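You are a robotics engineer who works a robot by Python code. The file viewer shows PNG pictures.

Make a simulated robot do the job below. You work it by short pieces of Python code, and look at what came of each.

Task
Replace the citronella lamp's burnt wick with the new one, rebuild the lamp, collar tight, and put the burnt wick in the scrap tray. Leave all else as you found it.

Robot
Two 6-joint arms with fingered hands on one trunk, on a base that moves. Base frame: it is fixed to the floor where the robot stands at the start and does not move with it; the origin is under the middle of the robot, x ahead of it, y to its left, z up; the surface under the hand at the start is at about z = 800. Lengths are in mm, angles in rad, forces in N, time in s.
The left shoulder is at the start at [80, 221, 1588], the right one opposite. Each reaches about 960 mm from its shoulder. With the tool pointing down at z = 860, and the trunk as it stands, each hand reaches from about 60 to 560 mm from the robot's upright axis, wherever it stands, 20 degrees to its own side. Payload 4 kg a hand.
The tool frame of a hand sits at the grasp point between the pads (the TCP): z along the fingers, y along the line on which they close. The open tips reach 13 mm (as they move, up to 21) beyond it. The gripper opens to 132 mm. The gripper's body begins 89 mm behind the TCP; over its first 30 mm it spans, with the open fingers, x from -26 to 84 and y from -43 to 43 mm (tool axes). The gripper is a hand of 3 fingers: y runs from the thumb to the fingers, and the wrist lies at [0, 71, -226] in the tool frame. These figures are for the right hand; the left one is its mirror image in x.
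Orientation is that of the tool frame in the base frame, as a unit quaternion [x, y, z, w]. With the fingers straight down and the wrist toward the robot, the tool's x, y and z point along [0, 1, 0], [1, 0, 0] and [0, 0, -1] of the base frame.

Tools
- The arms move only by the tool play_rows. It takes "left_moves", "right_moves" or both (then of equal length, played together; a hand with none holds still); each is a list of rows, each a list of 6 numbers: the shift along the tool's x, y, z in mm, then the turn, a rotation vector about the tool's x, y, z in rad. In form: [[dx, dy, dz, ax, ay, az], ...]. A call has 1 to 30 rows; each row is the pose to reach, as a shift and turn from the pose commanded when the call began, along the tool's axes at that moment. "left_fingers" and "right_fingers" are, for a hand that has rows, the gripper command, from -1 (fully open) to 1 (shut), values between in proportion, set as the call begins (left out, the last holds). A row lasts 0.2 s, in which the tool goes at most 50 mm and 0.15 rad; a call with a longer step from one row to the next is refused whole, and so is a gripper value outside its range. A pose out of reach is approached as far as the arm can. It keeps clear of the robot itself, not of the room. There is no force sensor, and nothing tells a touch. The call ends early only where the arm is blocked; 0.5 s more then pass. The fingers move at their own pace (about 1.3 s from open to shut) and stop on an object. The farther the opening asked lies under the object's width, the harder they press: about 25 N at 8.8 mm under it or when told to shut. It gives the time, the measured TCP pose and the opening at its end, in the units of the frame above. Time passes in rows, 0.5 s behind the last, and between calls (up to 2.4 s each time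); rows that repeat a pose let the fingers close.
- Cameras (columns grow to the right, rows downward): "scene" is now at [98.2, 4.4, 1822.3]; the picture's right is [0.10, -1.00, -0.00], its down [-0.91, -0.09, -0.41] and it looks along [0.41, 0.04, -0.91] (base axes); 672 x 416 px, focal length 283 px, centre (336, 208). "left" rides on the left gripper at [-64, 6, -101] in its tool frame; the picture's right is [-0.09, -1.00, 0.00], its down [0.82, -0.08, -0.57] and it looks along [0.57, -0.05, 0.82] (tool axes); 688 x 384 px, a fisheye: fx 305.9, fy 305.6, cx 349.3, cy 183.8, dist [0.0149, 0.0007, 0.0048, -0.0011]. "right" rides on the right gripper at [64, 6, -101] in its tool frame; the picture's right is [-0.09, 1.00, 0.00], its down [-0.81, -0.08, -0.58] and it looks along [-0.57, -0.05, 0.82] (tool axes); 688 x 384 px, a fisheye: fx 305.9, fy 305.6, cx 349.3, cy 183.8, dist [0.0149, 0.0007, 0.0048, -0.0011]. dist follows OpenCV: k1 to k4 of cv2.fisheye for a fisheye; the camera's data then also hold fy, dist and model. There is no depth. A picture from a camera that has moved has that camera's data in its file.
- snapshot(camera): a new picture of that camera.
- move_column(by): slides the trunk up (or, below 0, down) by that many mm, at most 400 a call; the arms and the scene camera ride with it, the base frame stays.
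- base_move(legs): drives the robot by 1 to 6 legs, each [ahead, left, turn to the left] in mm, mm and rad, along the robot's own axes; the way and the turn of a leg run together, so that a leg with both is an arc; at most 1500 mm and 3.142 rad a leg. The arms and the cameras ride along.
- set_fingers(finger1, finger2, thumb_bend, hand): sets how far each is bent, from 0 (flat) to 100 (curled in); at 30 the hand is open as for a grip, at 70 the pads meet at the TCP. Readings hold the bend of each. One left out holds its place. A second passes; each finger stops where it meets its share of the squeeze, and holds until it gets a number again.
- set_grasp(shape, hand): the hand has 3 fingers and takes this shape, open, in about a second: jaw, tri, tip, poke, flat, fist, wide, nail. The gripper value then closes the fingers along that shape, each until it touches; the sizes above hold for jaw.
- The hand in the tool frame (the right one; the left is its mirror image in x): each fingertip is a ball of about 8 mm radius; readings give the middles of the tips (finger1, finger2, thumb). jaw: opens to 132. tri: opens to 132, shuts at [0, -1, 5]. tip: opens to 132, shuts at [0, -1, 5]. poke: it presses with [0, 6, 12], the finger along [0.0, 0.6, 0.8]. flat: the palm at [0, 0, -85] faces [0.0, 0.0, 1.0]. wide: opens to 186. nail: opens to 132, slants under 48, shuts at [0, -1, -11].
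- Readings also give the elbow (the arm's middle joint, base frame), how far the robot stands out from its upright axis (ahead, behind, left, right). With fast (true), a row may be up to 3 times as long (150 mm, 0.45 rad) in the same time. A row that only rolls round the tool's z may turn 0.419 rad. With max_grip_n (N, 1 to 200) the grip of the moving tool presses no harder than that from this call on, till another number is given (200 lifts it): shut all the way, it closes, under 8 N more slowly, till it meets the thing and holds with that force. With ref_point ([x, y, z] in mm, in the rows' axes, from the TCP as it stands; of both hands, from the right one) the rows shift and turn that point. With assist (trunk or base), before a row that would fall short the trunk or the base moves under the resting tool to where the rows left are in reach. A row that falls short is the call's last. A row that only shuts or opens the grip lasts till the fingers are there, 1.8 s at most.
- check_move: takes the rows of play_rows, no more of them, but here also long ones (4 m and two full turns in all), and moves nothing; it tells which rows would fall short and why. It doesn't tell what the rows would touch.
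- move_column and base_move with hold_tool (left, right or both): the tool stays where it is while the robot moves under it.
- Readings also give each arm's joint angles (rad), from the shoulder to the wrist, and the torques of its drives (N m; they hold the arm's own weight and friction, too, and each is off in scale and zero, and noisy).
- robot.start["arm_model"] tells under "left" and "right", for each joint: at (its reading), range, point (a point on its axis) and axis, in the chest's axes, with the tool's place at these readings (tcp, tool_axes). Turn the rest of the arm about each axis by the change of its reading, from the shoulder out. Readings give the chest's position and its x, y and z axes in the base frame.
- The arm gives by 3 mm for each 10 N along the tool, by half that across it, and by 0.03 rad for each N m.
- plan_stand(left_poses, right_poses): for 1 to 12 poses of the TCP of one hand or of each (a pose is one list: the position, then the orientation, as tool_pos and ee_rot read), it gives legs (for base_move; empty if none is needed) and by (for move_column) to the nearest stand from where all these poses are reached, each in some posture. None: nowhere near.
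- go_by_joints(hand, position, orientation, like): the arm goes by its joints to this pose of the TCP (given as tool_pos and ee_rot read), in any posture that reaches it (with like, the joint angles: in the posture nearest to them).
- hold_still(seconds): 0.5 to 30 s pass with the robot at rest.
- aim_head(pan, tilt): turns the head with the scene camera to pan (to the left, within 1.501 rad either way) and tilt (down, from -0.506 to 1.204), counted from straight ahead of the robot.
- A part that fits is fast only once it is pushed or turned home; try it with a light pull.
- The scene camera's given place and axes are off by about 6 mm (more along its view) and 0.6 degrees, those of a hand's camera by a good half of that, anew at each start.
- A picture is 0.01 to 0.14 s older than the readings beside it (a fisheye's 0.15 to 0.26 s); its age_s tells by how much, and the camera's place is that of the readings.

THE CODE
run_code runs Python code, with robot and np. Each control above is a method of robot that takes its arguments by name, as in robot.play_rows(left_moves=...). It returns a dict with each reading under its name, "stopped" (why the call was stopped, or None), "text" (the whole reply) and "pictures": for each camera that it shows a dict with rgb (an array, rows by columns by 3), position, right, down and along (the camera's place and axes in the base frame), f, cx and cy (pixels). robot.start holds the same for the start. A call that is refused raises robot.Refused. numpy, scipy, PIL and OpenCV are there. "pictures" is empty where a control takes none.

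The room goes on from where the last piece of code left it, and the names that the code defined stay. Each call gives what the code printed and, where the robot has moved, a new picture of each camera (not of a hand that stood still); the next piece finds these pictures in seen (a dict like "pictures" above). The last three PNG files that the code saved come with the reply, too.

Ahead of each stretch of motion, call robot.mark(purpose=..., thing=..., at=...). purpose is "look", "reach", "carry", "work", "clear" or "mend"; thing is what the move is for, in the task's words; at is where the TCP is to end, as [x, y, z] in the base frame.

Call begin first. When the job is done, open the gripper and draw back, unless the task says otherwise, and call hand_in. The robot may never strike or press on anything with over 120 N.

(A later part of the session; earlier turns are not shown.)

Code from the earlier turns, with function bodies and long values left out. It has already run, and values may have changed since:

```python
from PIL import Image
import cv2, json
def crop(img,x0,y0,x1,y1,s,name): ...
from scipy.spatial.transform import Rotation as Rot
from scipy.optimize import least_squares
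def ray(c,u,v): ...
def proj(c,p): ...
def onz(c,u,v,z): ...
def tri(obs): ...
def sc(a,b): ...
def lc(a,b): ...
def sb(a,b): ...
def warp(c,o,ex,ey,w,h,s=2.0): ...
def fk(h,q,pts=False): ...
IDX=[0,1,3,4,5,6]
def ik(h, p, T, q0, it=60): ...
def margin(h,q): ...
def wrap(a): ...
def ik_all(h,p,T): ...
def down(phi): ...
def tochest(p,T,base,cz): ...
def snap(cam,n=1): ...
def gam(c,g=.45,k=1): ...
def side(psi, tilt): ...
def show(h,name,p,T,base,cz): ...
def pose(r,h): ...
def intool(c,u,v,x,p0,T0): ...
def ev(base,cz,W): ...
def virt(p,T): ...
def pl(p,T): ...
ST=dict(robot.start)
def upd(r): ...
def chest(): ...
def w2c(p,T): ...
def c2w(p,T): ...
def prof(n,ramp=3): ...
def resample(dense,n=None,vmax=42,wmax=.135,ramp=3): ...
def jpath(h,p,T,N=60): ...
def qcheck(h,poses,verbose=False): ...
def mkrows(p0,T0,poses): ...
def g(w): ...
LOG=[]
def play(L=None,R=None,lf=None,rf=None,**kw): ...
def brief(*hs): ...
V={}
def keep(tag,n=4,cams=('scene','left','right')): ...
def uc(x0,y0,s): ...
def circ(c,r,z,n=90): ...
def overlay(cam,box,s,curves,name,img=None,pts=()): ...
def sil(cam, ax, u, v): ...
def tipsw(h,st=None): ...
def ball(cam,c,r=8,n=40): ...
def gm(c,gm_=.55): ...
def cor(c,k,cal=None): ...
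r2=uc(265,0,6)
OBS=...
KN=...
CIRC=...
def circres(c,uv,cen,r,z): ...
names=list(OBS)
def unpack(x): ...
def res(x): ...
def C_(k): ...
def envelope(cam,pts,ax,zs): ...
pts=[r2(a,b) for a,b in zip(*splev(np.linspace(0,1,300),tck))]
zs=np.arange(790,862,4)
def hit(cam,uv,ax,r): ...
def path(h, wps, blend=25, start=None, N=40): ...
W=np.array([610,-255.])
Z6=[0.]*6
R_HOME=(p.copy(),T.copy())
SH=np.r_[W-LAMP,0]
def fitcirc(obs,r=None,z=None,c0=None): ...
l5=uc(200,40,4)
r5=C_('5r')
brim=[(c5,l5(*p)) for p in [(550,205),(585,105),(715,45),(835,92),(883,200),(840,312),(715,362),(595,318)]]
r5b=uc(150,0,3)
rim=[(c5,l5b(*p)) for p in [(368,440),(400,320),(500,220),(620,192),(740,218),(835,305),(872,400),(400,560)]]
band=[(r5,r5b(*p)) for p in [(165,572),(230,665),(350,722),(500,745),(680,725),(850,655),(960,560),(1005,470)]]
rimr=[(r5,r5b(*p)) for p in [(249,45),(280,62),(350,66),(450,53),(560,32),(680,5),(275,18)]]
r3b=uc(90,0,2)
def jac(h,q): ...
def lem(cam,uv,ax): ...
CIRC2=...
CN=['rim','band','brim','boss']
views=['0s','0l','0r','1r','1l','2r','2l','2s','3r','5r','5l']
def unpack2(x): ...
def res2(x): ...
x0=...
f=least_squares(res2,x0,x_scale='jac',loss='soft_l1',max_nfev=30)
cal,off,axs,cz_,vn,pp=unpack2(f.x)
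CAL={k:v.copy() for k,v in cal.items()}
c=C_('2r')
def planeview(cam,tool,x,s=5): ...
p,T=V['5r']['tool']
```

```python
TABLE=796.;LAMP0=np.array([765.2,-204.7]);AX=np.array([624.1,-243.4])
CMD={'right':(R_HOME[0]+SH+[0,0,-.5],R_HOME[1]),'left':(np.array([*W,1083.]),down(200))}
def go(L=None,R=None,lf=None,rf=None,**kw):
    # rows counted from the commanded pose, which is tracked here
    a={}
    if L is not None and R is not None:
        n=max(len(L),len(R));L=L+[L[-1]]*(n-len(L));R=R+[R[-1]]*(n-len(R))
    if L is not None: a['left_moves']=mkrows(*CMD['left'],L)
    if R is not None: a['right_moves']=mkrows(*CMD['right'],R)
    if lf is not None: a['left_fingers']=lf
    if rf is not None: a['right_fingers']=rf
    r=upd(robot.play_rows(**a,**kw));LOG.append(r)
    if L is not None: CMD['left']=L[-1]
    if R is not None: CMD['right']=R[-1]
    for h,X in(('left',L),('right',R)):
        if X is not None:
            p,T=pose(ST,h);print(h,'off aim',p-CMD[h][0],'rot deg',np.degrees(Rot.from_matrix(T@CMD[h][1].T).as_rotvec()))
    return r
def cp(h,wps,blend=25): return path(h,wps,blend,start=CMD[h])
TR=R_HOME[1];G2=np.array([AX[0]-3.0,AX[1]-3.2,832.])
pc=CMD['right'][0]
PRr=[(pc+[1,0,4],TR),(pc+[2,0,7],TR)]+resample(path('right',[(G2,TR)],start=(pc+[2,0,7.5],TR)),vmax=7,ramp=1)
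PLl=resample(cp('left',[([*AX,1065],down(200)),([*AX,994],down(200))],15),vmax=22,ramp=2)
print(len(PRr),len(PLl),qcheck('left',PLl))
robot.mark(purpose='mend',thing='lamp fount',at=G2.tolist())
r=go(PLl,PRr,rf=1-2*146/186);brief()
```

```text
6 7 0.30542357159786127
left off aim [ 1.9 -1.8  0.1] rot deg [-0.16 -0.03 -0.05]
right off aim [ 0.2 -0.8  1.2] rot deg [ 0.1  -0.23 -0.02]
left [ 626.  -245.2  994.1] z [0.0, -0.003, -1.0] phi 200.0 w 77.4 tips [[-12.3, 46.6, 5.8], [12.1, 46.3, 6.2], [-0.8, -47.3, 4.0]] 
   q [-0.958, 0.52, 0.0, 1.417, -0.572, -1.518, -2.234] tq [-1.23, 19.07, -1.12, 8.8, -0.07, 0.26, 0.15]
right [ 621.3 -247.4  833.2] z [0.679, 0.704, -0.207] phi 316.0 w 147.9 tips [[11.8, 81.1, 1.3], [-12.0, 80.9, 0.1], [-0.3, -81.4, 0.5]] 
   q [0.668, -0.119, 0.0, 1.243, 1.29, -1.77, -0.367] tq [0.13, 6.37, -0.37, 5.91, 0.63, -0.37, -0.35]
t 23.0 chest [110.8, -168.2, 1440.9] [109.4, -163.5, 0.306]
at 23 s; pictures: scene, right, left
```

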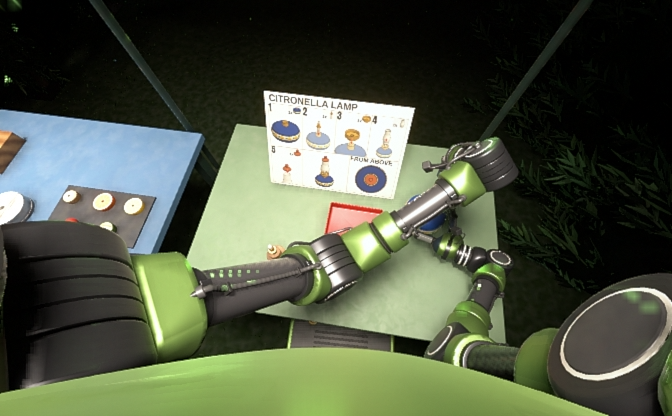

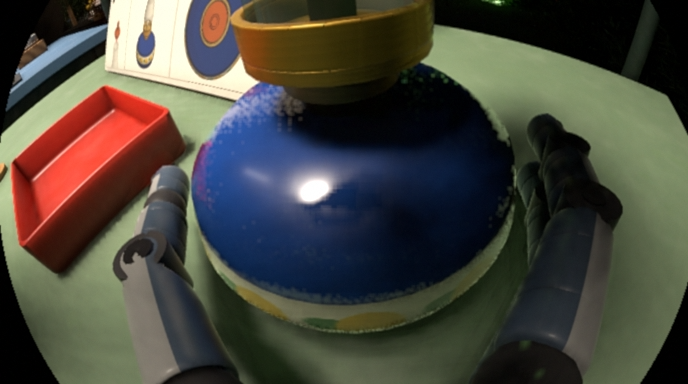

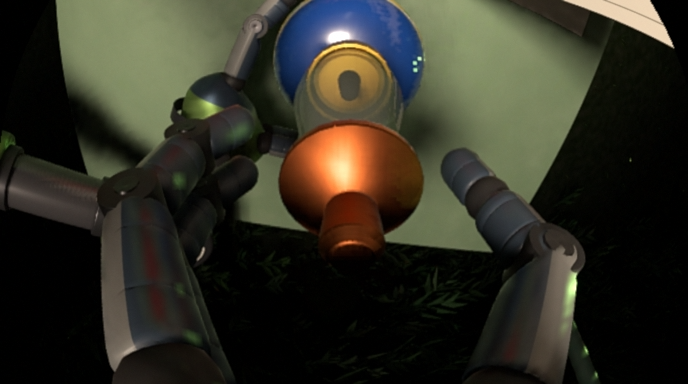

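```python
keep('6',3,('left','right'))
c6=C_('6l')
overlay(c6,(250,0,450,270),5,[circ(AX,24.8,1011.5),circ(AX,29.6,895.3),circ(AX,66.3,828)],'a.png',gm(V['6l'],.7),pts=[[*AX,1040.6]])
overlay(C_('6r'),(150,0,550,340),3,[circ(AX,29.6,895.3),circ(AX,63,839.8),circ(AX,18.9,869.5)],'b.png',gm(V['6r'],.6));
```

```text
at 23 s; pictures: a.png, b.png
```

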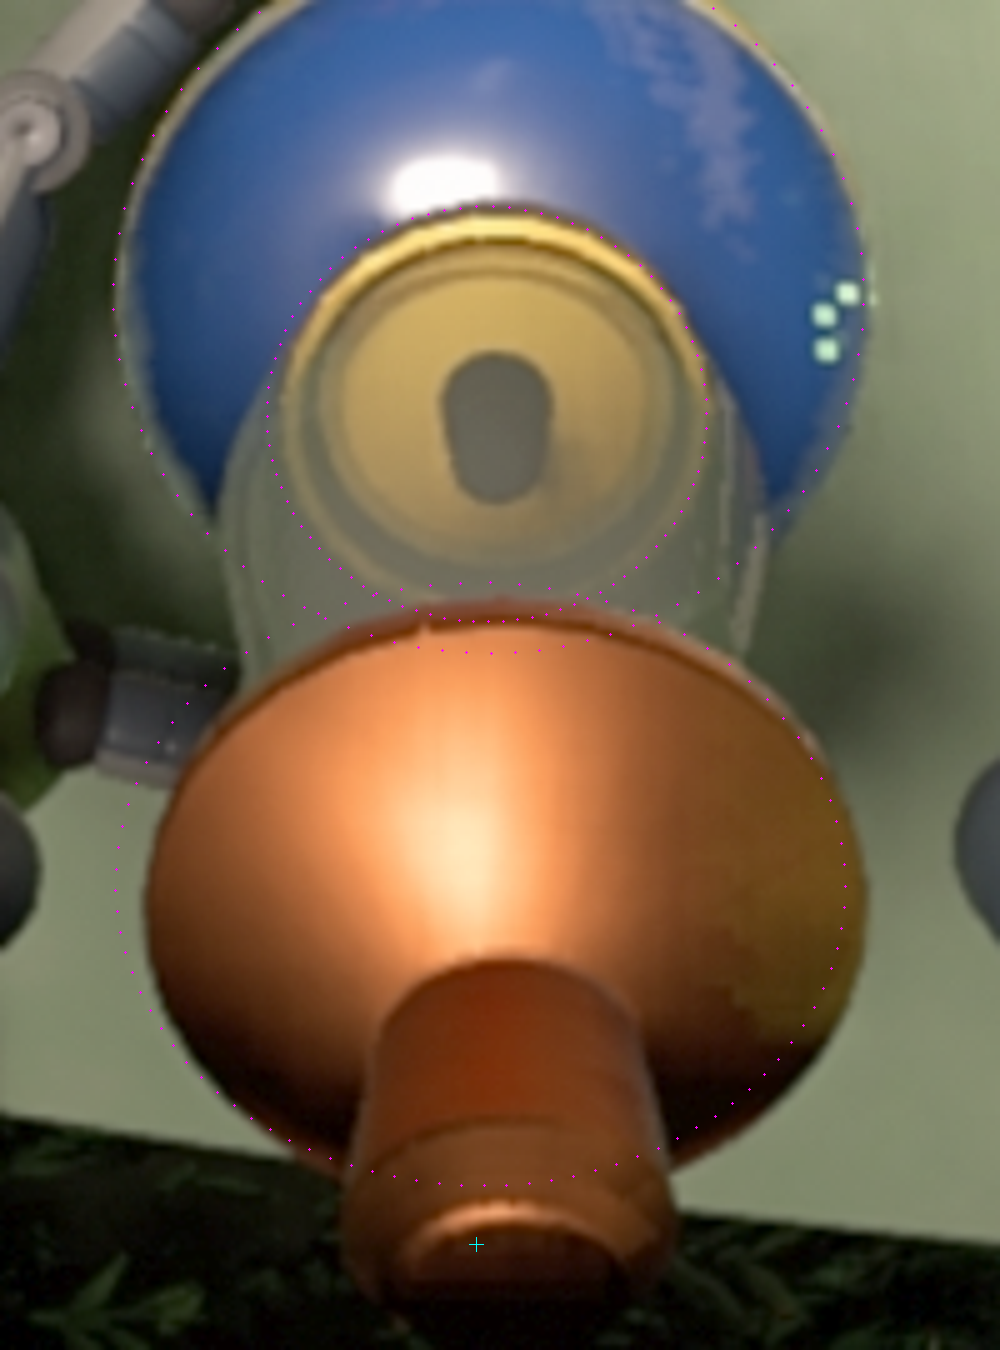

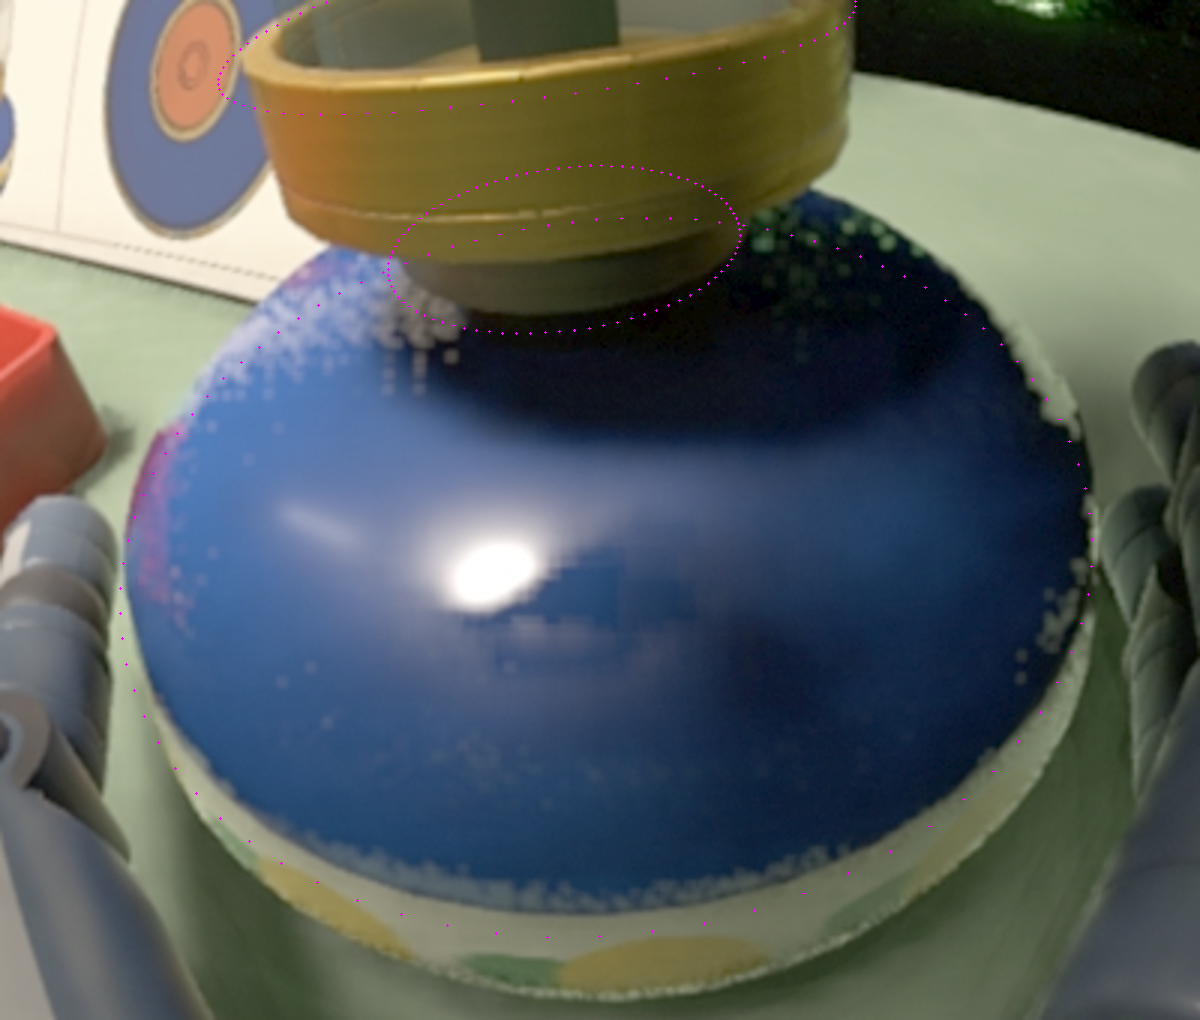

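```python
l6=uc(250,0,5)
b=fitcirc([(c6,l6(*p)) for p in [(145,900),(180,775),(300,665),(490,615),(680,650),(810,755),(866,910),(820,1055),(700,1155),(310,1160),(190,1050)]],r=24.8,c0=[624,-243,1011,25]);print(b)
p,T=V['6l']['tool'];print('brim in tool',T.T@(b[0][:3]-p))
b2=fitcirc([(c6,l6(*p)) for p in [(283,400),(330,285),(410,228),(495,210),(590,232),(672,300),(712,410),(330,530)]],r=29.6,c0=[624,-243,895,25]);print(b2,'rim in tool',T.T@(b2[0][:3]-p))
robot.mark(purpose='reach',thing='lamp fount and chimney',at=[*AX,994])
r=upd(robot.play_rows(right_moves=[Z6],right_fingers=1));brief('right');print(ST['right_bend'])
r=upd(robot.play_rows(left_moves=[Z6],left_fingers=1,max_grip_n=18));brief('left');print(ST['left_bend'])
keep('7',2,('left','right'))
```

```text
(array([ 626.5 , -244.51, 1011.58,   24.8 ]), np.float64(0.14))
brim in tool [ -0.43  -0.7  -17.48]
(array([ 626.12, -244.29,  887.7 ,   29.6 ]), np.float64(0.26)) rim in tool [ -1.11  -0.48 106.4 ]
right [ 621.1 -247.4  833.4] z [0.681, 0.702, -0.207] phi 315.9 w 124.4 tips [[11.9, 66.7, 6.8], [-12.3, 68.9, 5.5], [0.2, -73.1, 3.2]] 
   q [0.668, -0.12, 0.0, 1.244, 1.292, -1.768, -0.365] tq [1.06, 6.33, -0.07, 6.42, 0.61, -0.5, -0.3]
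t 24.6 chest [110.5, -168.2, 1440.9] [109.4, -163.6, 0.306]
[34.0, 33.0, 32.0]
left [ 626.4 -244.9  994.5] z [-0.001, -0.002, -1.0] phi 200.0 w 34.5 tips [[-12.1, 26.6, 4.8], [12.4, 23.7, 5.1], [0.5, -24.9, 2.9]] 
   q [-0.956, 0.522, 0.0, 1.415, -0.571, -1.518, -2.236] tq [-0.7, 20.81, -0.68, 8.77, -0.06, 0.31, -0.06]
t 27.6 chest [110.9, -168.3, 1440.9] [109.4, -163.6, 0.306]
[59.0, 61.0, 59.0]
at 28 s; pictures: scene, right, left
```

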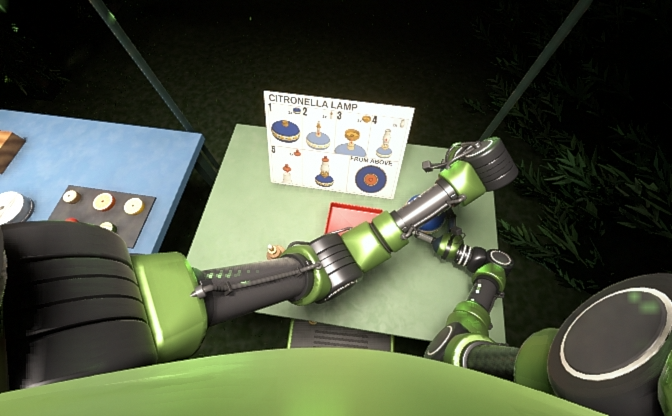

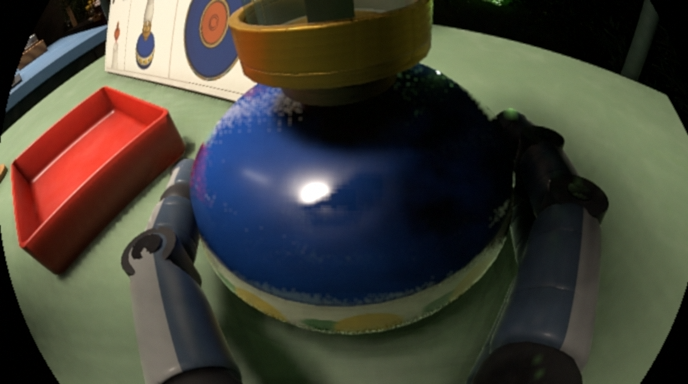

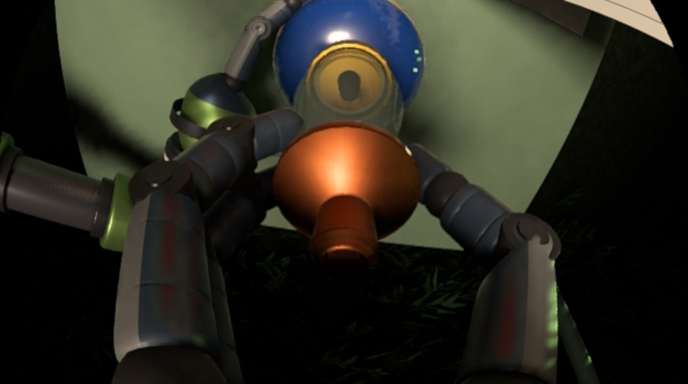

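```python
pc,Tc=CMD['left'];CH_SEAT=(pc.copy(),Tc.copy())
robot.mark(purpose='work',thing='chimney with cap',at=[*AX,1010])
r=go([(pc+[0,0,d],Tc) for d in (2,5,9,13,16)]);brief()
keep('8',3,('left','right'))
a=np.hstack([gm(V['7r'],.6)[0:130,210:450],gm(V['8r'],.6)[0:130,210:450]]);Image.fromarray(a).resize((1440,390),Image.BICUBIC).save('a.png')
a=np.hstack([gm(V['7l'],.7)[0:280,240:460],gm(V['8l'],.7)[0:280,240:460]]);Image.fromarray(a).resize((1320,840),Image.BICUBIC).save('b.png')
```

```text
left off aim [ 1.1 -1.3  1. ] rot deg [-0.16 -0.03 -0.05]
left [ 625.2 -244.7 1011. ] z [0.0, -0.003, -1.0] phi 200.0 w 32.9 tips [[-12.1, 26.6, 4.8], [12.4, 23.7, 5.1], [0.0, -24.9, 4.0]] 
   q [-0.958, 0.532, 0.0, 1.449, -0.571, -1.555, -2.257] tq [-1.47, 20.81, -0.77, 8.85, -0.06, 0.17, 0.03]
right [ 621.7 -247.7  833.4] z [0.681, 0.702, -0.208] phi 315.9 w 123.2 tips [[12.4, 66.5, 6.2], [-11.7, 67.9, 4.3], [0.2, -73.1, 3.2]] 
   q [0.668, -0.119, 0.0, 1.244, 1.292, -1.77, -0.365] tq [-0.65, 5.75, -0.2, 5.21, 0.33, -0.9, -0.16]
t 29.0 chest [111.0, -168.4, 1440.9] [109.4, -163.6, 0.306]
at 29 s; pictures: scene, left, a.png, b.png
```

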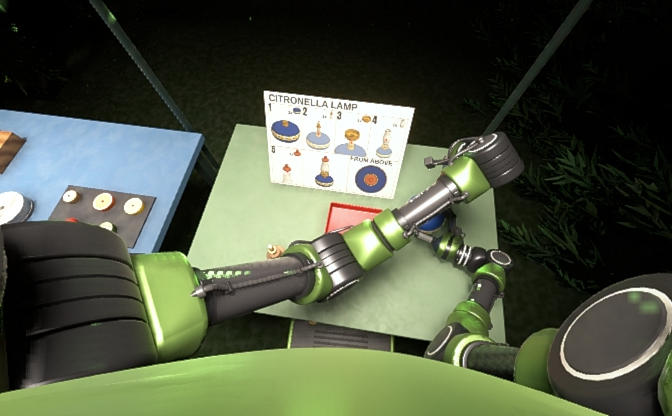

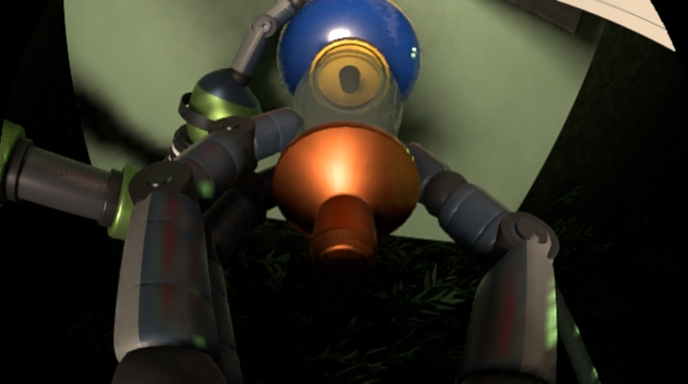

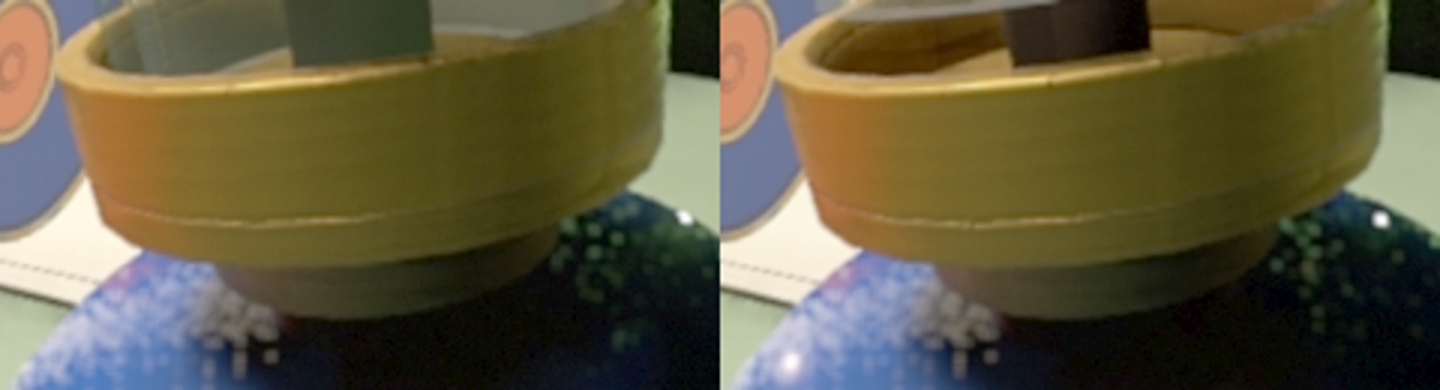

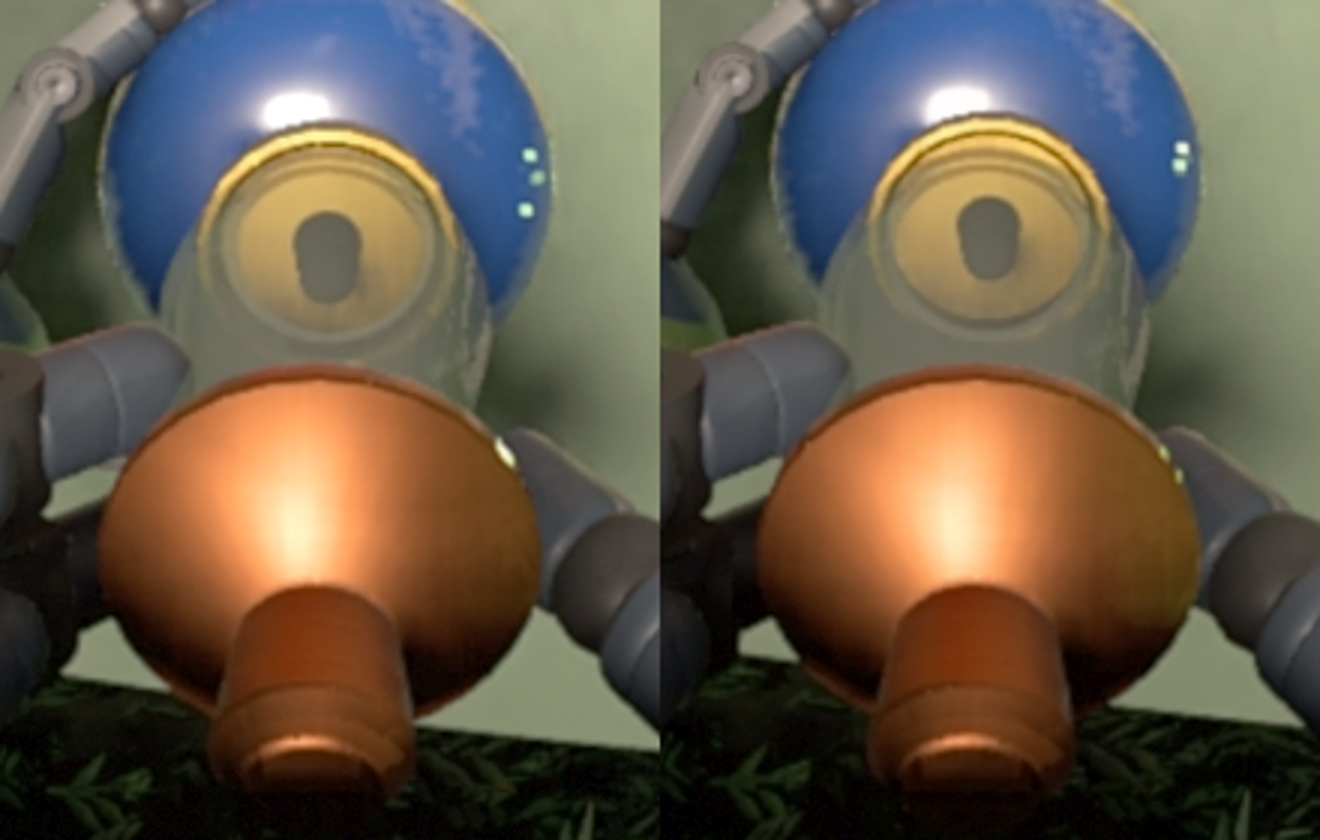

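```python
c=C_('8r');AXR=fitcirc([(C_('6r'),uc(150,0,3)(*p)) for p in [(241,62),(270,80),(350,90),(450,86),(600,70),(750,40),(850,5),(275,25)]],r=29.6,c0=[624,-243,895,29])[0];print('rim by right cam',AXR)
print('chimney foot',hit(c,uc(210,0,3)(180,21),AXR[:2],25.))
CH_SPOT=np.array([362,-92.]);zset=994-(882.5-TABLE)-1
Tc=CMD['left'][1]
PLl=resample(cp('left',[([*AX,1075],Tc),([*CH_SPOT,1010],Tc),([*CH_SPOT,zset+12],Tc)],[28,60]),vmax=32,ramp=3)+[(np.array([*CH_SPOT,zset+d]),Tc) for d in (7,3,0)]
print(len(PLl),qcheck('left',PLl,True))
print(robot.check_move(left_moves=mkrows(*CMD['left'],PLl))['text'])
```

```text
rim by right cam [ 628.03 -240.89  895.41   29.6 ]
chimney foot [ 604.02 -247.82  899.87]
[ 624. -243. 1018.] [ 0.  0. -1.] [-0.95  0.54  1.45 -0.57 -1.56 -2.27] 0.45
[ 624. -243. 1033.] [ 0.  0. -1.] [-0.95  0.56  1.47 -0.57 -1.59 -2.29] 0.41
[ 623. -243. 1057.] [ 0.  0. -1.] [-0.95  0.58  1.51 -0.57 -1.64 -2.32] 0.36
[ 602. -231. 1070.] [ 0.  0. -1.] [-0.96  0.53  1.62 -0.58 -1.71 -2.35] 0.3
[ 576. -215. 1063.] [ 0.  0. -1.] [-0.97  0.45  1.74 -0.58 -1.74 -2.37] 0.27
[ 549. -200. 1056.] [ 0.  0. -1.] [-0.97  0.38  1.84 -0.59 -1.77 -2.38] 0.24
[ 523. -185. 1050.] [ 0.  0. -1.] [-0.98  0.3   1.94 -0.6  -1.79 -2.38] 0.22
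[ 497. -170. 1043.] [ 0.  0. -1.] [-1.    0.22  2.03 -0.6  -1.8  -2.38] 0.2
[ 470. -155. 1037.] [ 0.  0. -1.] [-1.01  0.14  2.12 -0.61 -1.81 -2.38] 0.19
[ 444. -139. 1030.] [ 0.  0. -1.] [-1.03  0.06  2.2  -0.62 -1.82 -2.36] 0.19
[ 418. -124. 1024.] [ 0.  0. -1.] [-1.04 -0.03  2.27 -0.63 -1.82 -2.35] 0.19
[ 392. -109. 1014.] [ 0.  0. -1.] [-1.07 -0.12  2.33 -0.63 -1.81 -2.31] 0.2
[372. -98. 994.] [ 0.  0. -1.] [-1.09 -0.21  2.35 -0.63 -1.76 -2.26] 0.21
[363. -93. 965.] [ 0.  0. -1.] [-1.1  -0.27  2.31 -0.63 -1.68 -2.19] 0.25
[362. -92. 942.] [ 0.  0. -1.] [-1.1  -0.3   2.26 -0.62 -1.62 -2.14] 0.3
[362. -92. 926.] [ 0.  0. -1.] [-1.1  -0.31  2.22 -0.62 -1.58 -2.11] 0.34
[362. -92. 918.] [ 0.  0. -1.] [-1.1  -0.32  2.21 -0.62 -1.56 -2.1 ] 0.36
[362. -92. 914.] [ 0.  0. -1.] [-1.1  -0.32  2.19 -0.62 -1.55 -2.09] 0.37
[362. -92. 910.] [ 0.  0. -1.] [-1.1  -0.32  2.18 -0.62 -1.54 -2.08] 0.38
[362. -92. 906.] [ 0.  0. -1.] [-1.1  -0.32  2.17 -0.62 -1.53 -2.08] 0.39
20 0.18743315671441985
every row is in reach
left fingertips at the last pose, as now bent (base frame): [[335.0, -91.0, 901.0], [345.0, -113.0, 901.0], [387.0, -85.0, 902.0]]
at 29 s; pictures: scene
```

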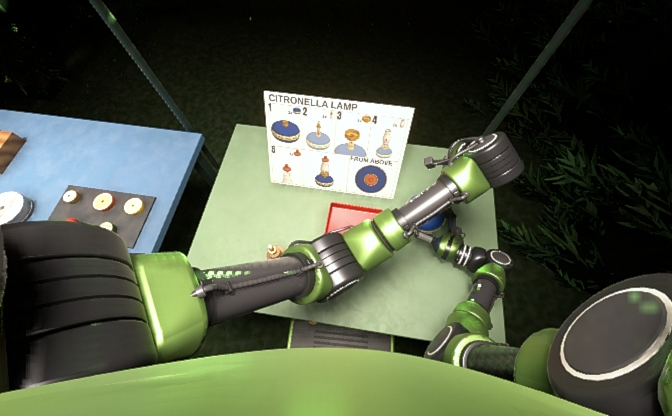

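```python
zset=905.5
PLl=resample(cp('left',[([*AX,1070],Tc),([*CH_SPOT,1005],Tc),([*CH_SPOT,zset+12],Tc)],[28,60]),vmax=32,ramp=3)+[(np.array([*CH_SPOT,zset+d]),Tc) for d in (7,3,0)]
robot.mark(purpose='carry',thing='chimney with cap',at=[*CH_SPOT,zset])
r=go(PLl);brief('left')
keep('9',3)
a=np.hstack([gm(V['8l'],.7)[0:280,240:460],gm(V['9l'],.7)[0:280,240:460]]);Image.fromarray(a).resize((1320,840),Image.BICUBIC).save('b.png')
```

```text
left off aim [ 0.6 -1.7  1.2] rot deg [-0.23 -0.12 -0.05]
left [362.6 -93.7 906.7] z [0.002, -0.004, -1.0] phi 200.0 w 32.8 tips [[-12.1, 26.6, 4.8], [12.4, 23.7, 5.1], [0.0, -24.9, 4.0]] 
   q [-1.11, -0.326, 0.0, 2.183, -0.628, -1.534, -2.07] tq [-0.42, 2.46, -0.99, 7.43, 0.08, 0.05, 0.05]
t 33.3 chest [111.1, -168.5, 1440.8] [109.4, -163.6, 0.306]
at 33 s; pictures: scene, left, b.png
```

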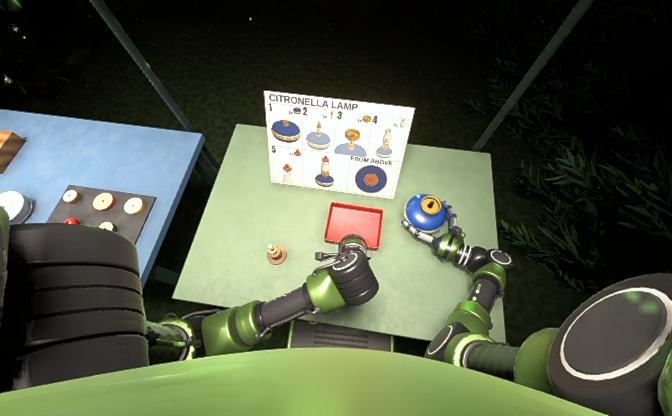

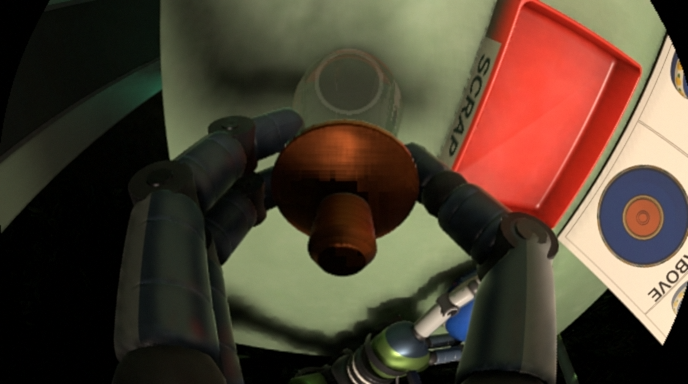

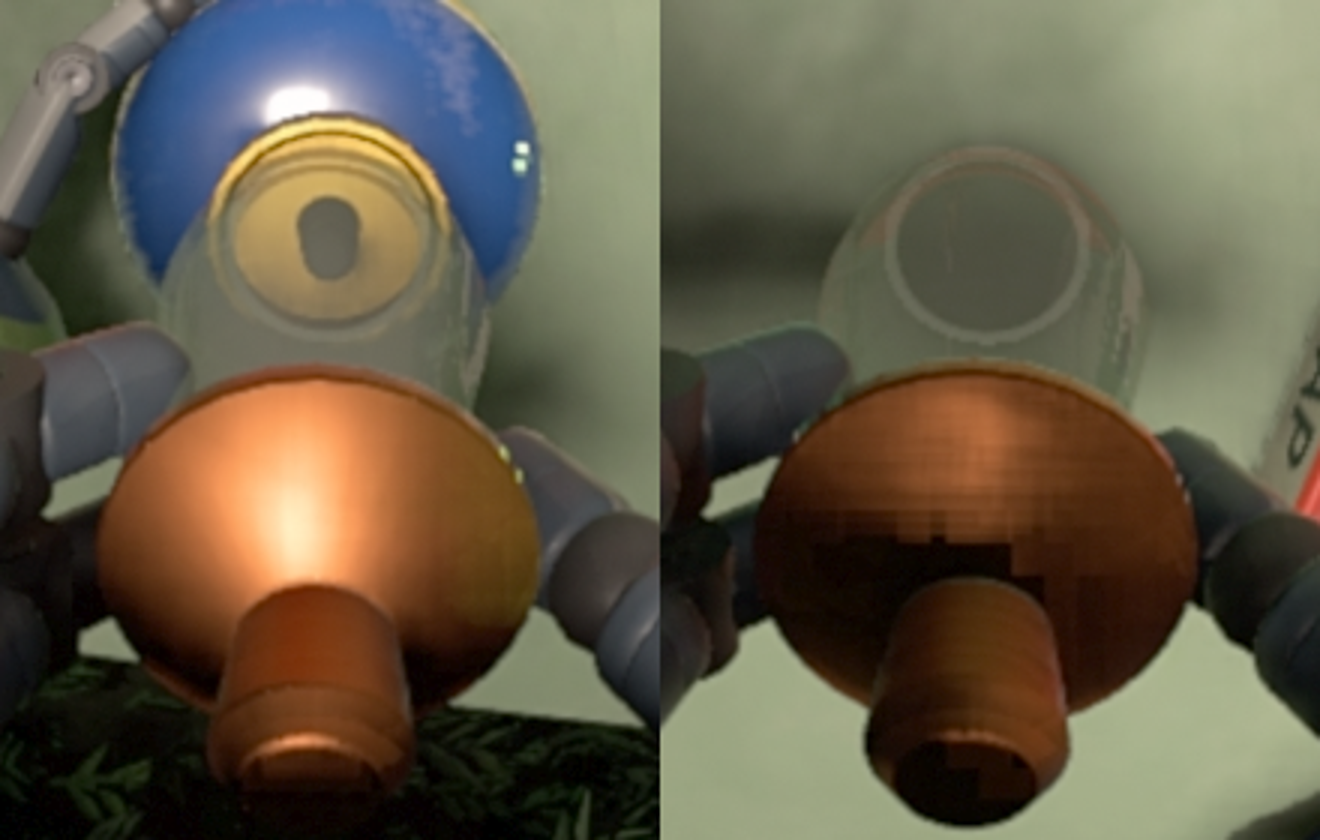

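```python
robot.mark(purpose='clear',thing='chimney with cap',at=[*CH_SPOT,zset])
r=upd(robot.play_rows(left_moves=[Z6],left_fingers=g(78)));brief('left')
keep('10',3,('left',))
a=np.hstack([gm(V['9l'],.7)[0:280,240:460],gm(V['10l'],.7)[0:280,240:460]]);Image.fromarray(a).resize((1320,840),Image.BICUBIC).save('b.png')
```

```text
left [363.4 -93.5 905.3] z [0.0, -0.003, -1.0] phi 200.0 w 79.2 tips [[-12.4, 47.5, 6.2], [12.1, 47.3, 5.1], [-0.5, -48.1, 4.8]] 
   q [-1.112, -0.326, 0.0, 2.178, -0.628, -1.531, -2.066] tq [-0.76, 1.79, -1.16, 8.79, -0.07, 0.16, -0.03]
t 35.4 chest [111.1, -168.5, 1440.7] [109.4, -163.6, 0.306]
at 35 s; pictures: scene, left, b.png
```

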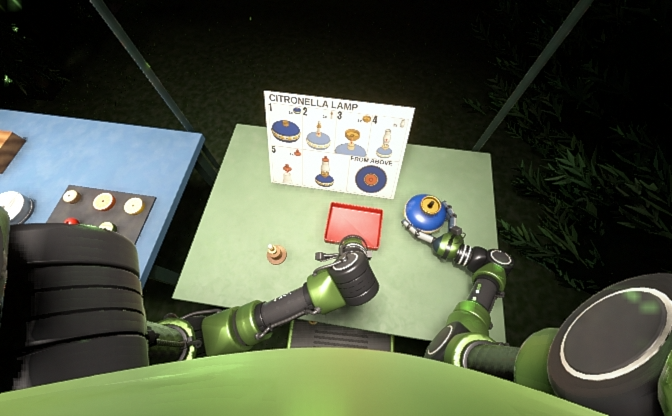

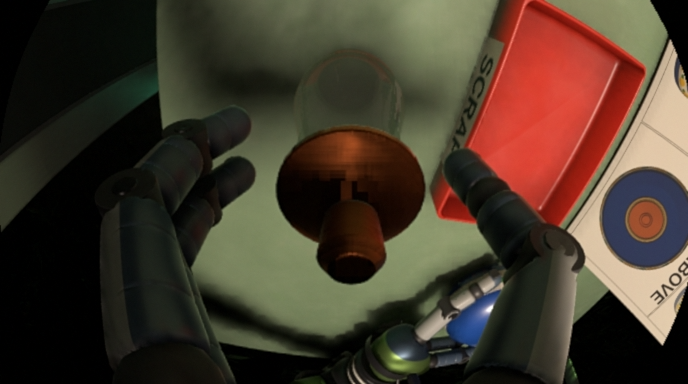

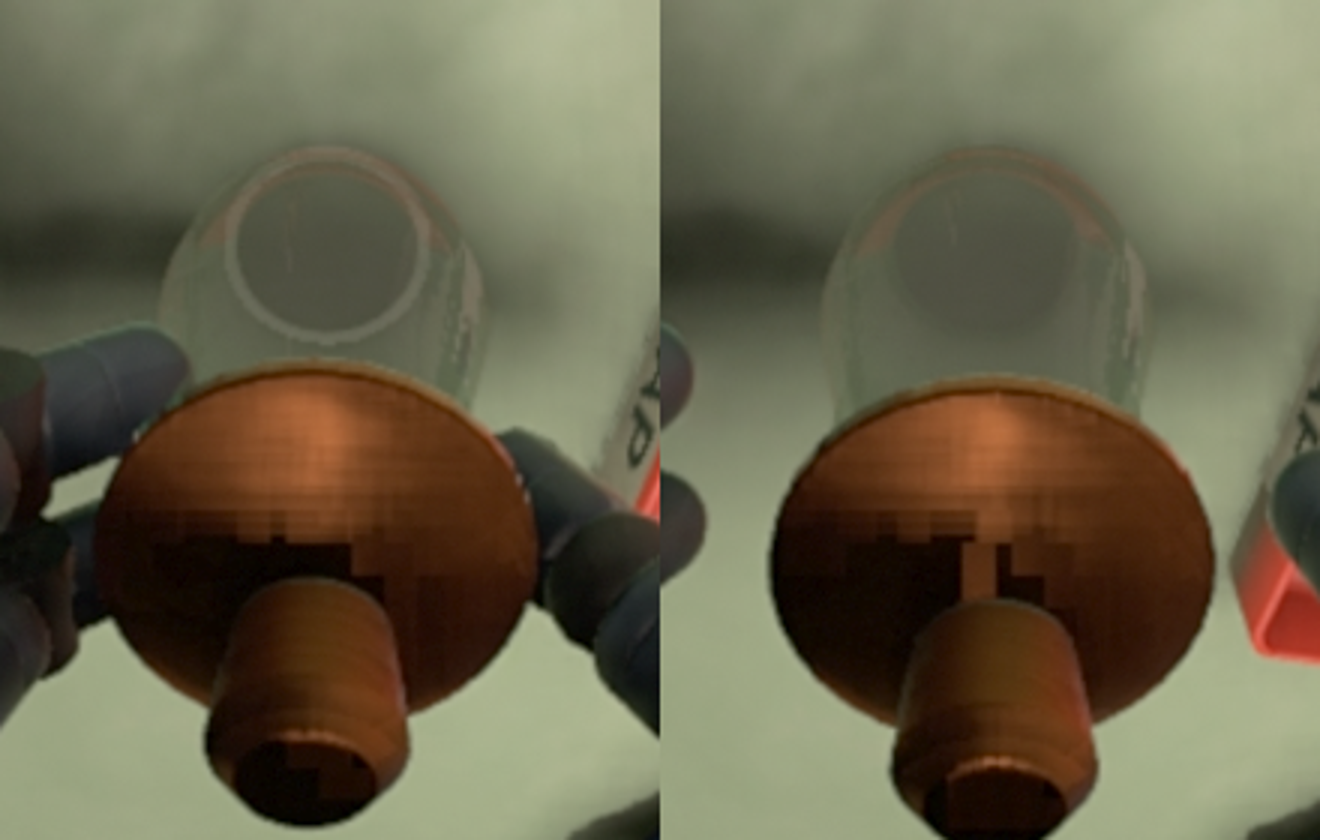

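```python
TABLE=797.5
AX=np.array([624.4,-242.7]);ZC=894.5
PLl=resample(cp('left',[([*CH_SPOT,1000],down(200)),([*AX,965],down(161)),([*AX,ZC],down(161))],[24,35]),vmax=36,ramp=3)
print(len(PLl),qcheck('left',PLl,True))
ck=robot.check_move(left_moves=mkrows(*CMD['left'],PLl))['text'];print(ck)
if ck.startswith('every'):
    robot.mark(purpose='reach',thing='collar',at=[*AX,ZC])
    r=go(PLl);brief();print([l for l in r['text'].split('\n') if 'allow' in l])
    keep('11',3,('left','right'))
    overlay(C_('11l'),(200,40,520,280),4,[circ(AX,29.6,895.3)],'a.png',gm(V['11l'],.7))
    crop(gm(V['11r'],.6),120,0,560,160,3,'b.png')
```

```text
[362. -92. 914.] [ 0.  0. -1.] [-1.1  -0.32  2.2  -0.62 -1.55 -2.09] 0.37
[362. -92. 931.] [ 0.  0. -1.] [-1.1  -0.31  2.24 -0.62 -1.59 -2.12] 0.33
[362. -92. 957.] [ 0.  0. -1.] [-1.1  -0.29  2.3  -0.63 -1.66 -2.17] 0.27
[365. -94. 991.] [ 0.  0. -1.] [-1.09 -0.24  2.37 -0.63 -1.75 -2.25] 0.2
[ 393. -110.  996.] [ 0.  0. -1.] [-1.06 -0.16  2.31 -0.58 -1.71 -2.34] 0.26
[ 423. -127.  992.] [ 0.  0. -1.] [-1.02 -0.08  2.23 -0.53 -1.65 -2.41] 0.34
[ 453. -144.  988.] [ 0.  0. -1.] [-0.99 -0.01  2.14 -0.48 -1.59 -2.48] 0.41
[ 482. -161.  984.] [ 0.  0. -1.] [-0.97  0.06  2.04 -0.42 -1.53 -2.55] 0.45
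[ 512. -178.  980.] [ 0.  0. -1.] [-0.94  0.13  1.94 -0.37 -1.47 -2.62] 0.38
[ 542. -195.  976.] [ 0.  0. -1.] [-0.92  0.21  1.83 -0.32 -1.41 -2.69] 0.31
[ 571. -212.  972.] [ 0.  0. -1.] [-0.91  0.28  1.71 -0.26 -1.35 -2.76] 0.24
[ 601. -229.  968.] [ 0.  0. -1.] [-0.89  0.36  1.58 -0.21 -1.28 -2.84] 0.17
[ 622. -242.  946.] [ 0.  0. -1.] [-0.88  0.41  1.44 -0.17 -1.18 -2.88] 0.12
[ 624. -243.  920.] [ 0.  0. -1.] [-0.88  0.41  1.37 -0.17 -1.1  -2.87] 0.13
[ 624. -243.  903.] [ 0.  0. -1.] [-0.88  0.4   1.33 -0.18 -1.06 -2.86] 0.14
[ 624. -243.  894.] [ 0.  0. -1.] [-0.88  0.4   1.3  -0.18 -1.03 -2.86] 0.14
16 0.12028843951260759
every row is in reach
left fingertips at the last pose, as now bent (base frame): [[585.0, -218.0, 889.0], [577.0, -240.0, 890.0], [671.0, -260.0, 890.0]]
left off aim [ 1.8 -2.4  0.8] rot deg [0.   0.   0.04]
left [ 626.2 -245.1  895.3] z [0.0, 0.0, -1.0] phi 161.0 w 79.2 tips [[-12.4, 47.5, 6.2], [12.1, 47.3, 5.1], [-0.5, -48.1, 4.8]] 
   q [-0.885, 0.4, 0.0, 1.316, -0.185, -1.037, -2.854] tq [-1.06, 16.71, -0.86, 8.36, 0.14, 0.39, 0.05]
right [ 623.7 -248.6  833. ] z [0.683, 0.7, -0.208] phi 315.7 w 122.4 tips [[11.4, 65.0, 5.7], [-12.4, 67.2, 4.8], [0.0, -74.1, 3.2]] 
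   q [0.668, -0.12, 0.0, 1.246, 1.292, -1.766, -0.363] tq [-1.1, 4.18, -0.16, 4.56, 0.12, -1.75, -0.3]
t 39.1 chest [112.5, -169.1, 1439.9] [109.4, -163.6, 0.306]
["left joints allow a turn about the tool's z of: [0.0, -2.094]"]
at 39 s; pictures: scene, left, a.png, b.png
```

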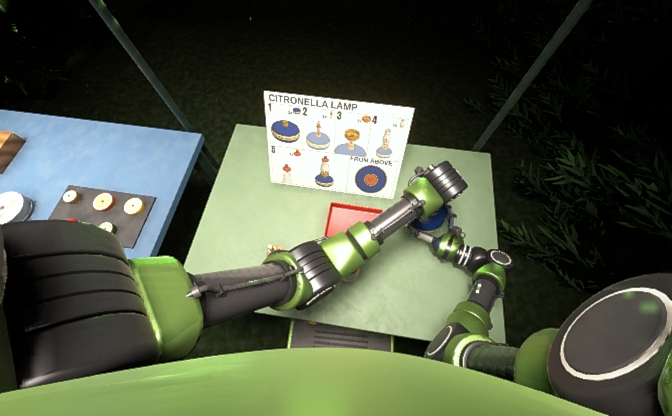

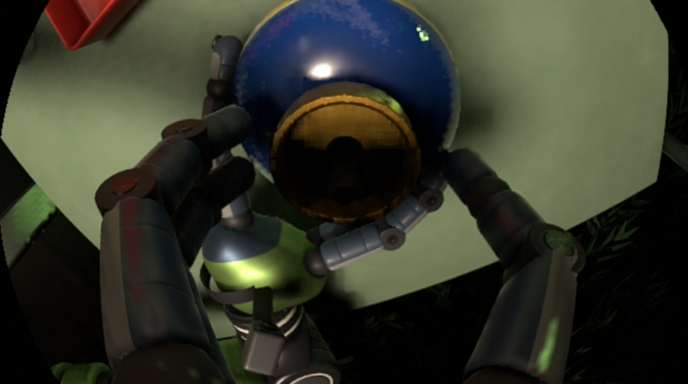

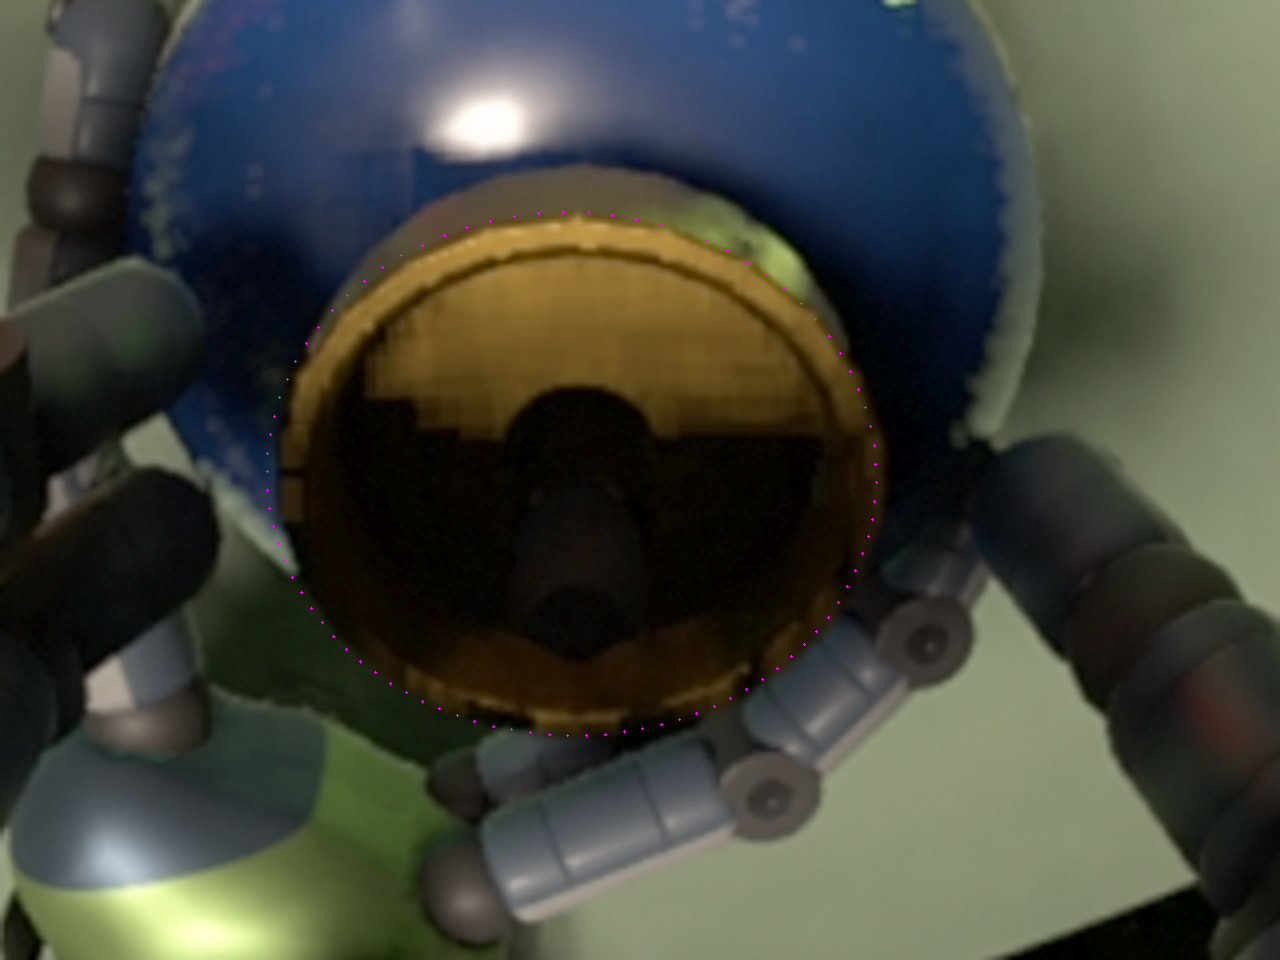

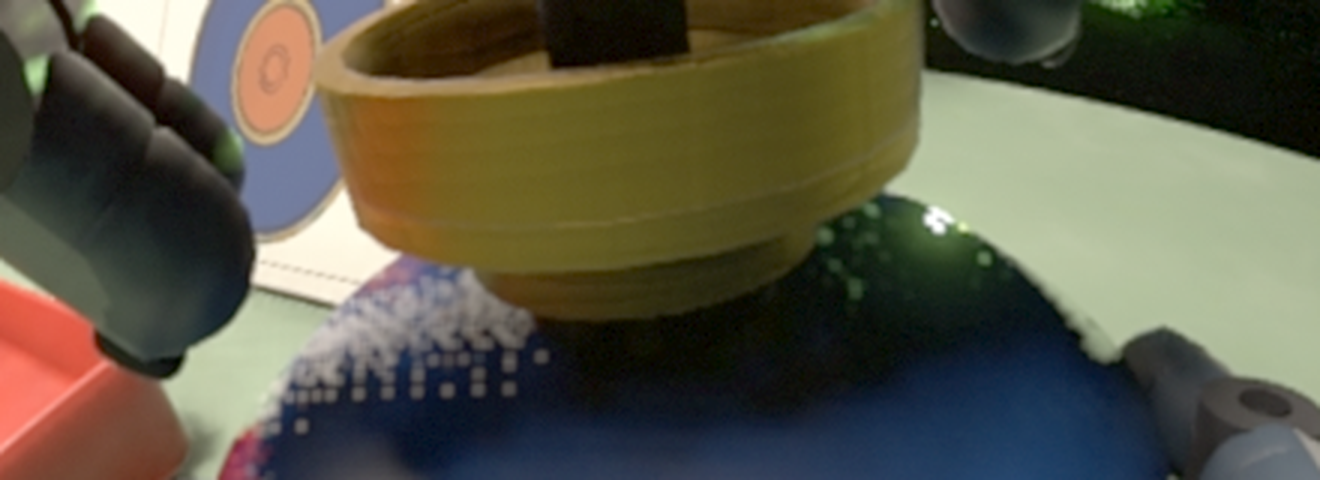

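```python
l11=uc(200,40,4);c=C_('11l')
b=fitcirc([(c,l11(*p)) for p in [(281,480),(295,385),(350,310),(450,240),(580,216),(710,240),(820,315),(878,420),(886,500),(860,595),(700,716),(580,735),(450,712),(300,575)]],r=29.6,c0=[624,-243,895,29]);print(b)
p,T=V['11l']['tool'];print('rim in tool',T.T@(b[0][:3]-p),'world',b[0][:3]-p)
b2=fitcirc([(c,l11(*p)) for p in [(130,190),(150,90),(200,465),(290,570),(1040,250),(1025,110),(1005,420)]],z=830,c0=[624,-243,830,66]);print(b2,T.T@(b2[0][:3]-p))
from scipy.ndimage import map_coordinates
def ridge(c,us=np.arange(250,400,10),v0=55,v1=100):
    # lower edge of the collar's cup in the right camera, per column
    G=c['f32'][...,0]
    return G
Image.fromarray(np.hstack([gm(V['8r'],.6)[0:130,210:450],gm(V['11r'],.6)[0:130,210:450]])).resize((1440,390),Image.BICUBIC).save('a.png')
```

```text
(array([ 625.48, -243.27,  895.33,   29.6 ]), np.float64(0.22))
rim in tool [-1.49  1.28 -0.03] world [-0.72  1.83  0.03]
(array([ 624.21, -247.59,  830.  ,   68.46]), np.float64(0.57)) [ 3.    1.07 65.3 ]
at 39 s; pictures: a.png
```

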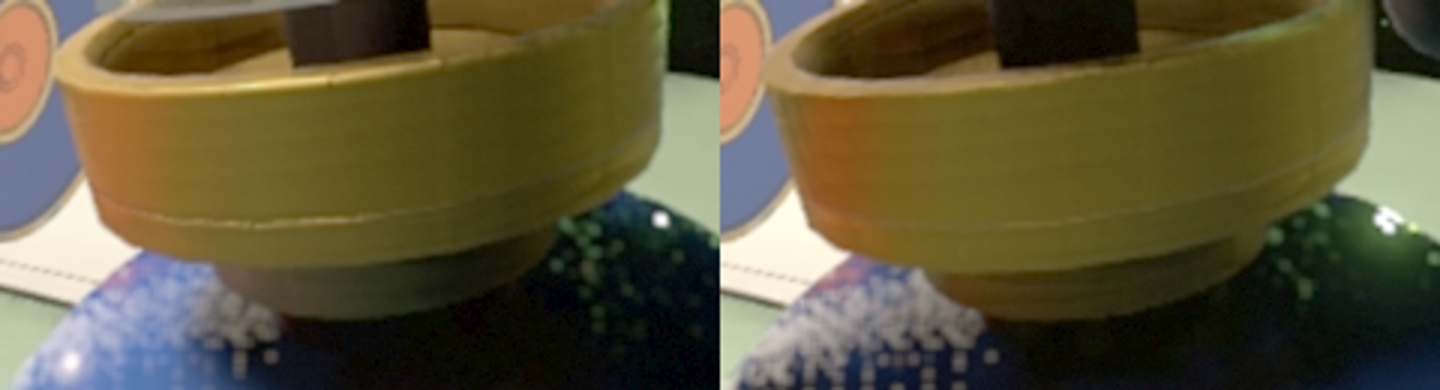

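```python
AX=np.array([623.7,-241.0])
robot.mark(purpose='work',thing='collar',at=[*AX,ZC])
r=go([(np.array([*AX,ZC]),down(161))]*4,lf=1,max_grip_n=200);brief('left')
keep('12',3,('left','right'))
def turn(ph0,ph1,z0,z1,wmax=.14,ramp=2):
    D=[(np.array([*AX,z0+f*(z1-z0)]),down(ph0+f*(ph1-ph0))) for f in np.linspace(0,1,30)]
    return resample(D,wmax=wmax,ramp=ramp)
r=go(turn(161,205,ZC,ZC+.5,wmax=.12));brief()
keep('13',3,('left','right'))
def pairR(a,b,name,box=(170,0,530,340),s=2):
    x0,y0,x1,y1=box;im=np.hstack([gm(V[k],.6)[y0:y1,x0:x1] for k in(a,b)]);Image.fromarray(im).resize((im.shape[1]*s,im.shape[0]*s),Image.BICUBIC).save(name)
pairR('12r','13r','a.png');pairR('12l','13l','b.png')
```

```text
left off aim [ 2.  -2.1 -0.3] rot deg [-0.03 -0.16  0.04]
left [ 625.7 -243.1  894.2] z [0.003, -0.0, -1.0] phi 161.0 w 51.9 tips [[-12.2, 33.6, 5.5], [12.1, 33.5, 4.9], [-0.5, -36.6, 5.0]] 
   q [-0.883, 0.394, 0.0, 1.323, -0.185, -1.038, -2.855] tq [-1.11, 17.37, -0.42, 8.59, 0.09, 0.53, 0.11]
t 40.5 chest [112.4, -169.1, 1439.9] [109.4, -163.6, 0.306]
left off aim [ 1.1 -0.4 -1.1] rot deg [-0.16 -0.04  0.22]
left [ 624.8 -241.4  893.9] z [0.001, -0.003, -1.0] phi 205.2 w 50.1 tips [[-12.1, 31.7, 4.6], [11.6, 33.3, 4.7], [0.3, -33.1, 3.4]] 
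   q [-0.96, 0.496, 0.0, 1.164, -0.627, -1.34, -2.0] tq [-1.5, 21.67, -0.95, 9.46, 0.16, 0.73, 0.44]
right [ 623.3 -248.3  833. ] z [0.678, 0.704, -0.211] phi 316.0 w 122.4 tips [[11.4, 65.0, 5.7], [-12.6, 67.4, 6.3], [0.4, -75.3, 3.1]] 
   q [0.67, -0.117, 0.0, 1.243, 1.29, -1.772, -0.363] tq [-0.55, 3.28, -0.95, 4.91, 0.21, -1.24, -0.25]
t 42.9 chest [112.3, -168.7, 1439.9] [109.4, -163.6, 0.306]
at 43 s; pictures: scene, left, a.png, b.png
```

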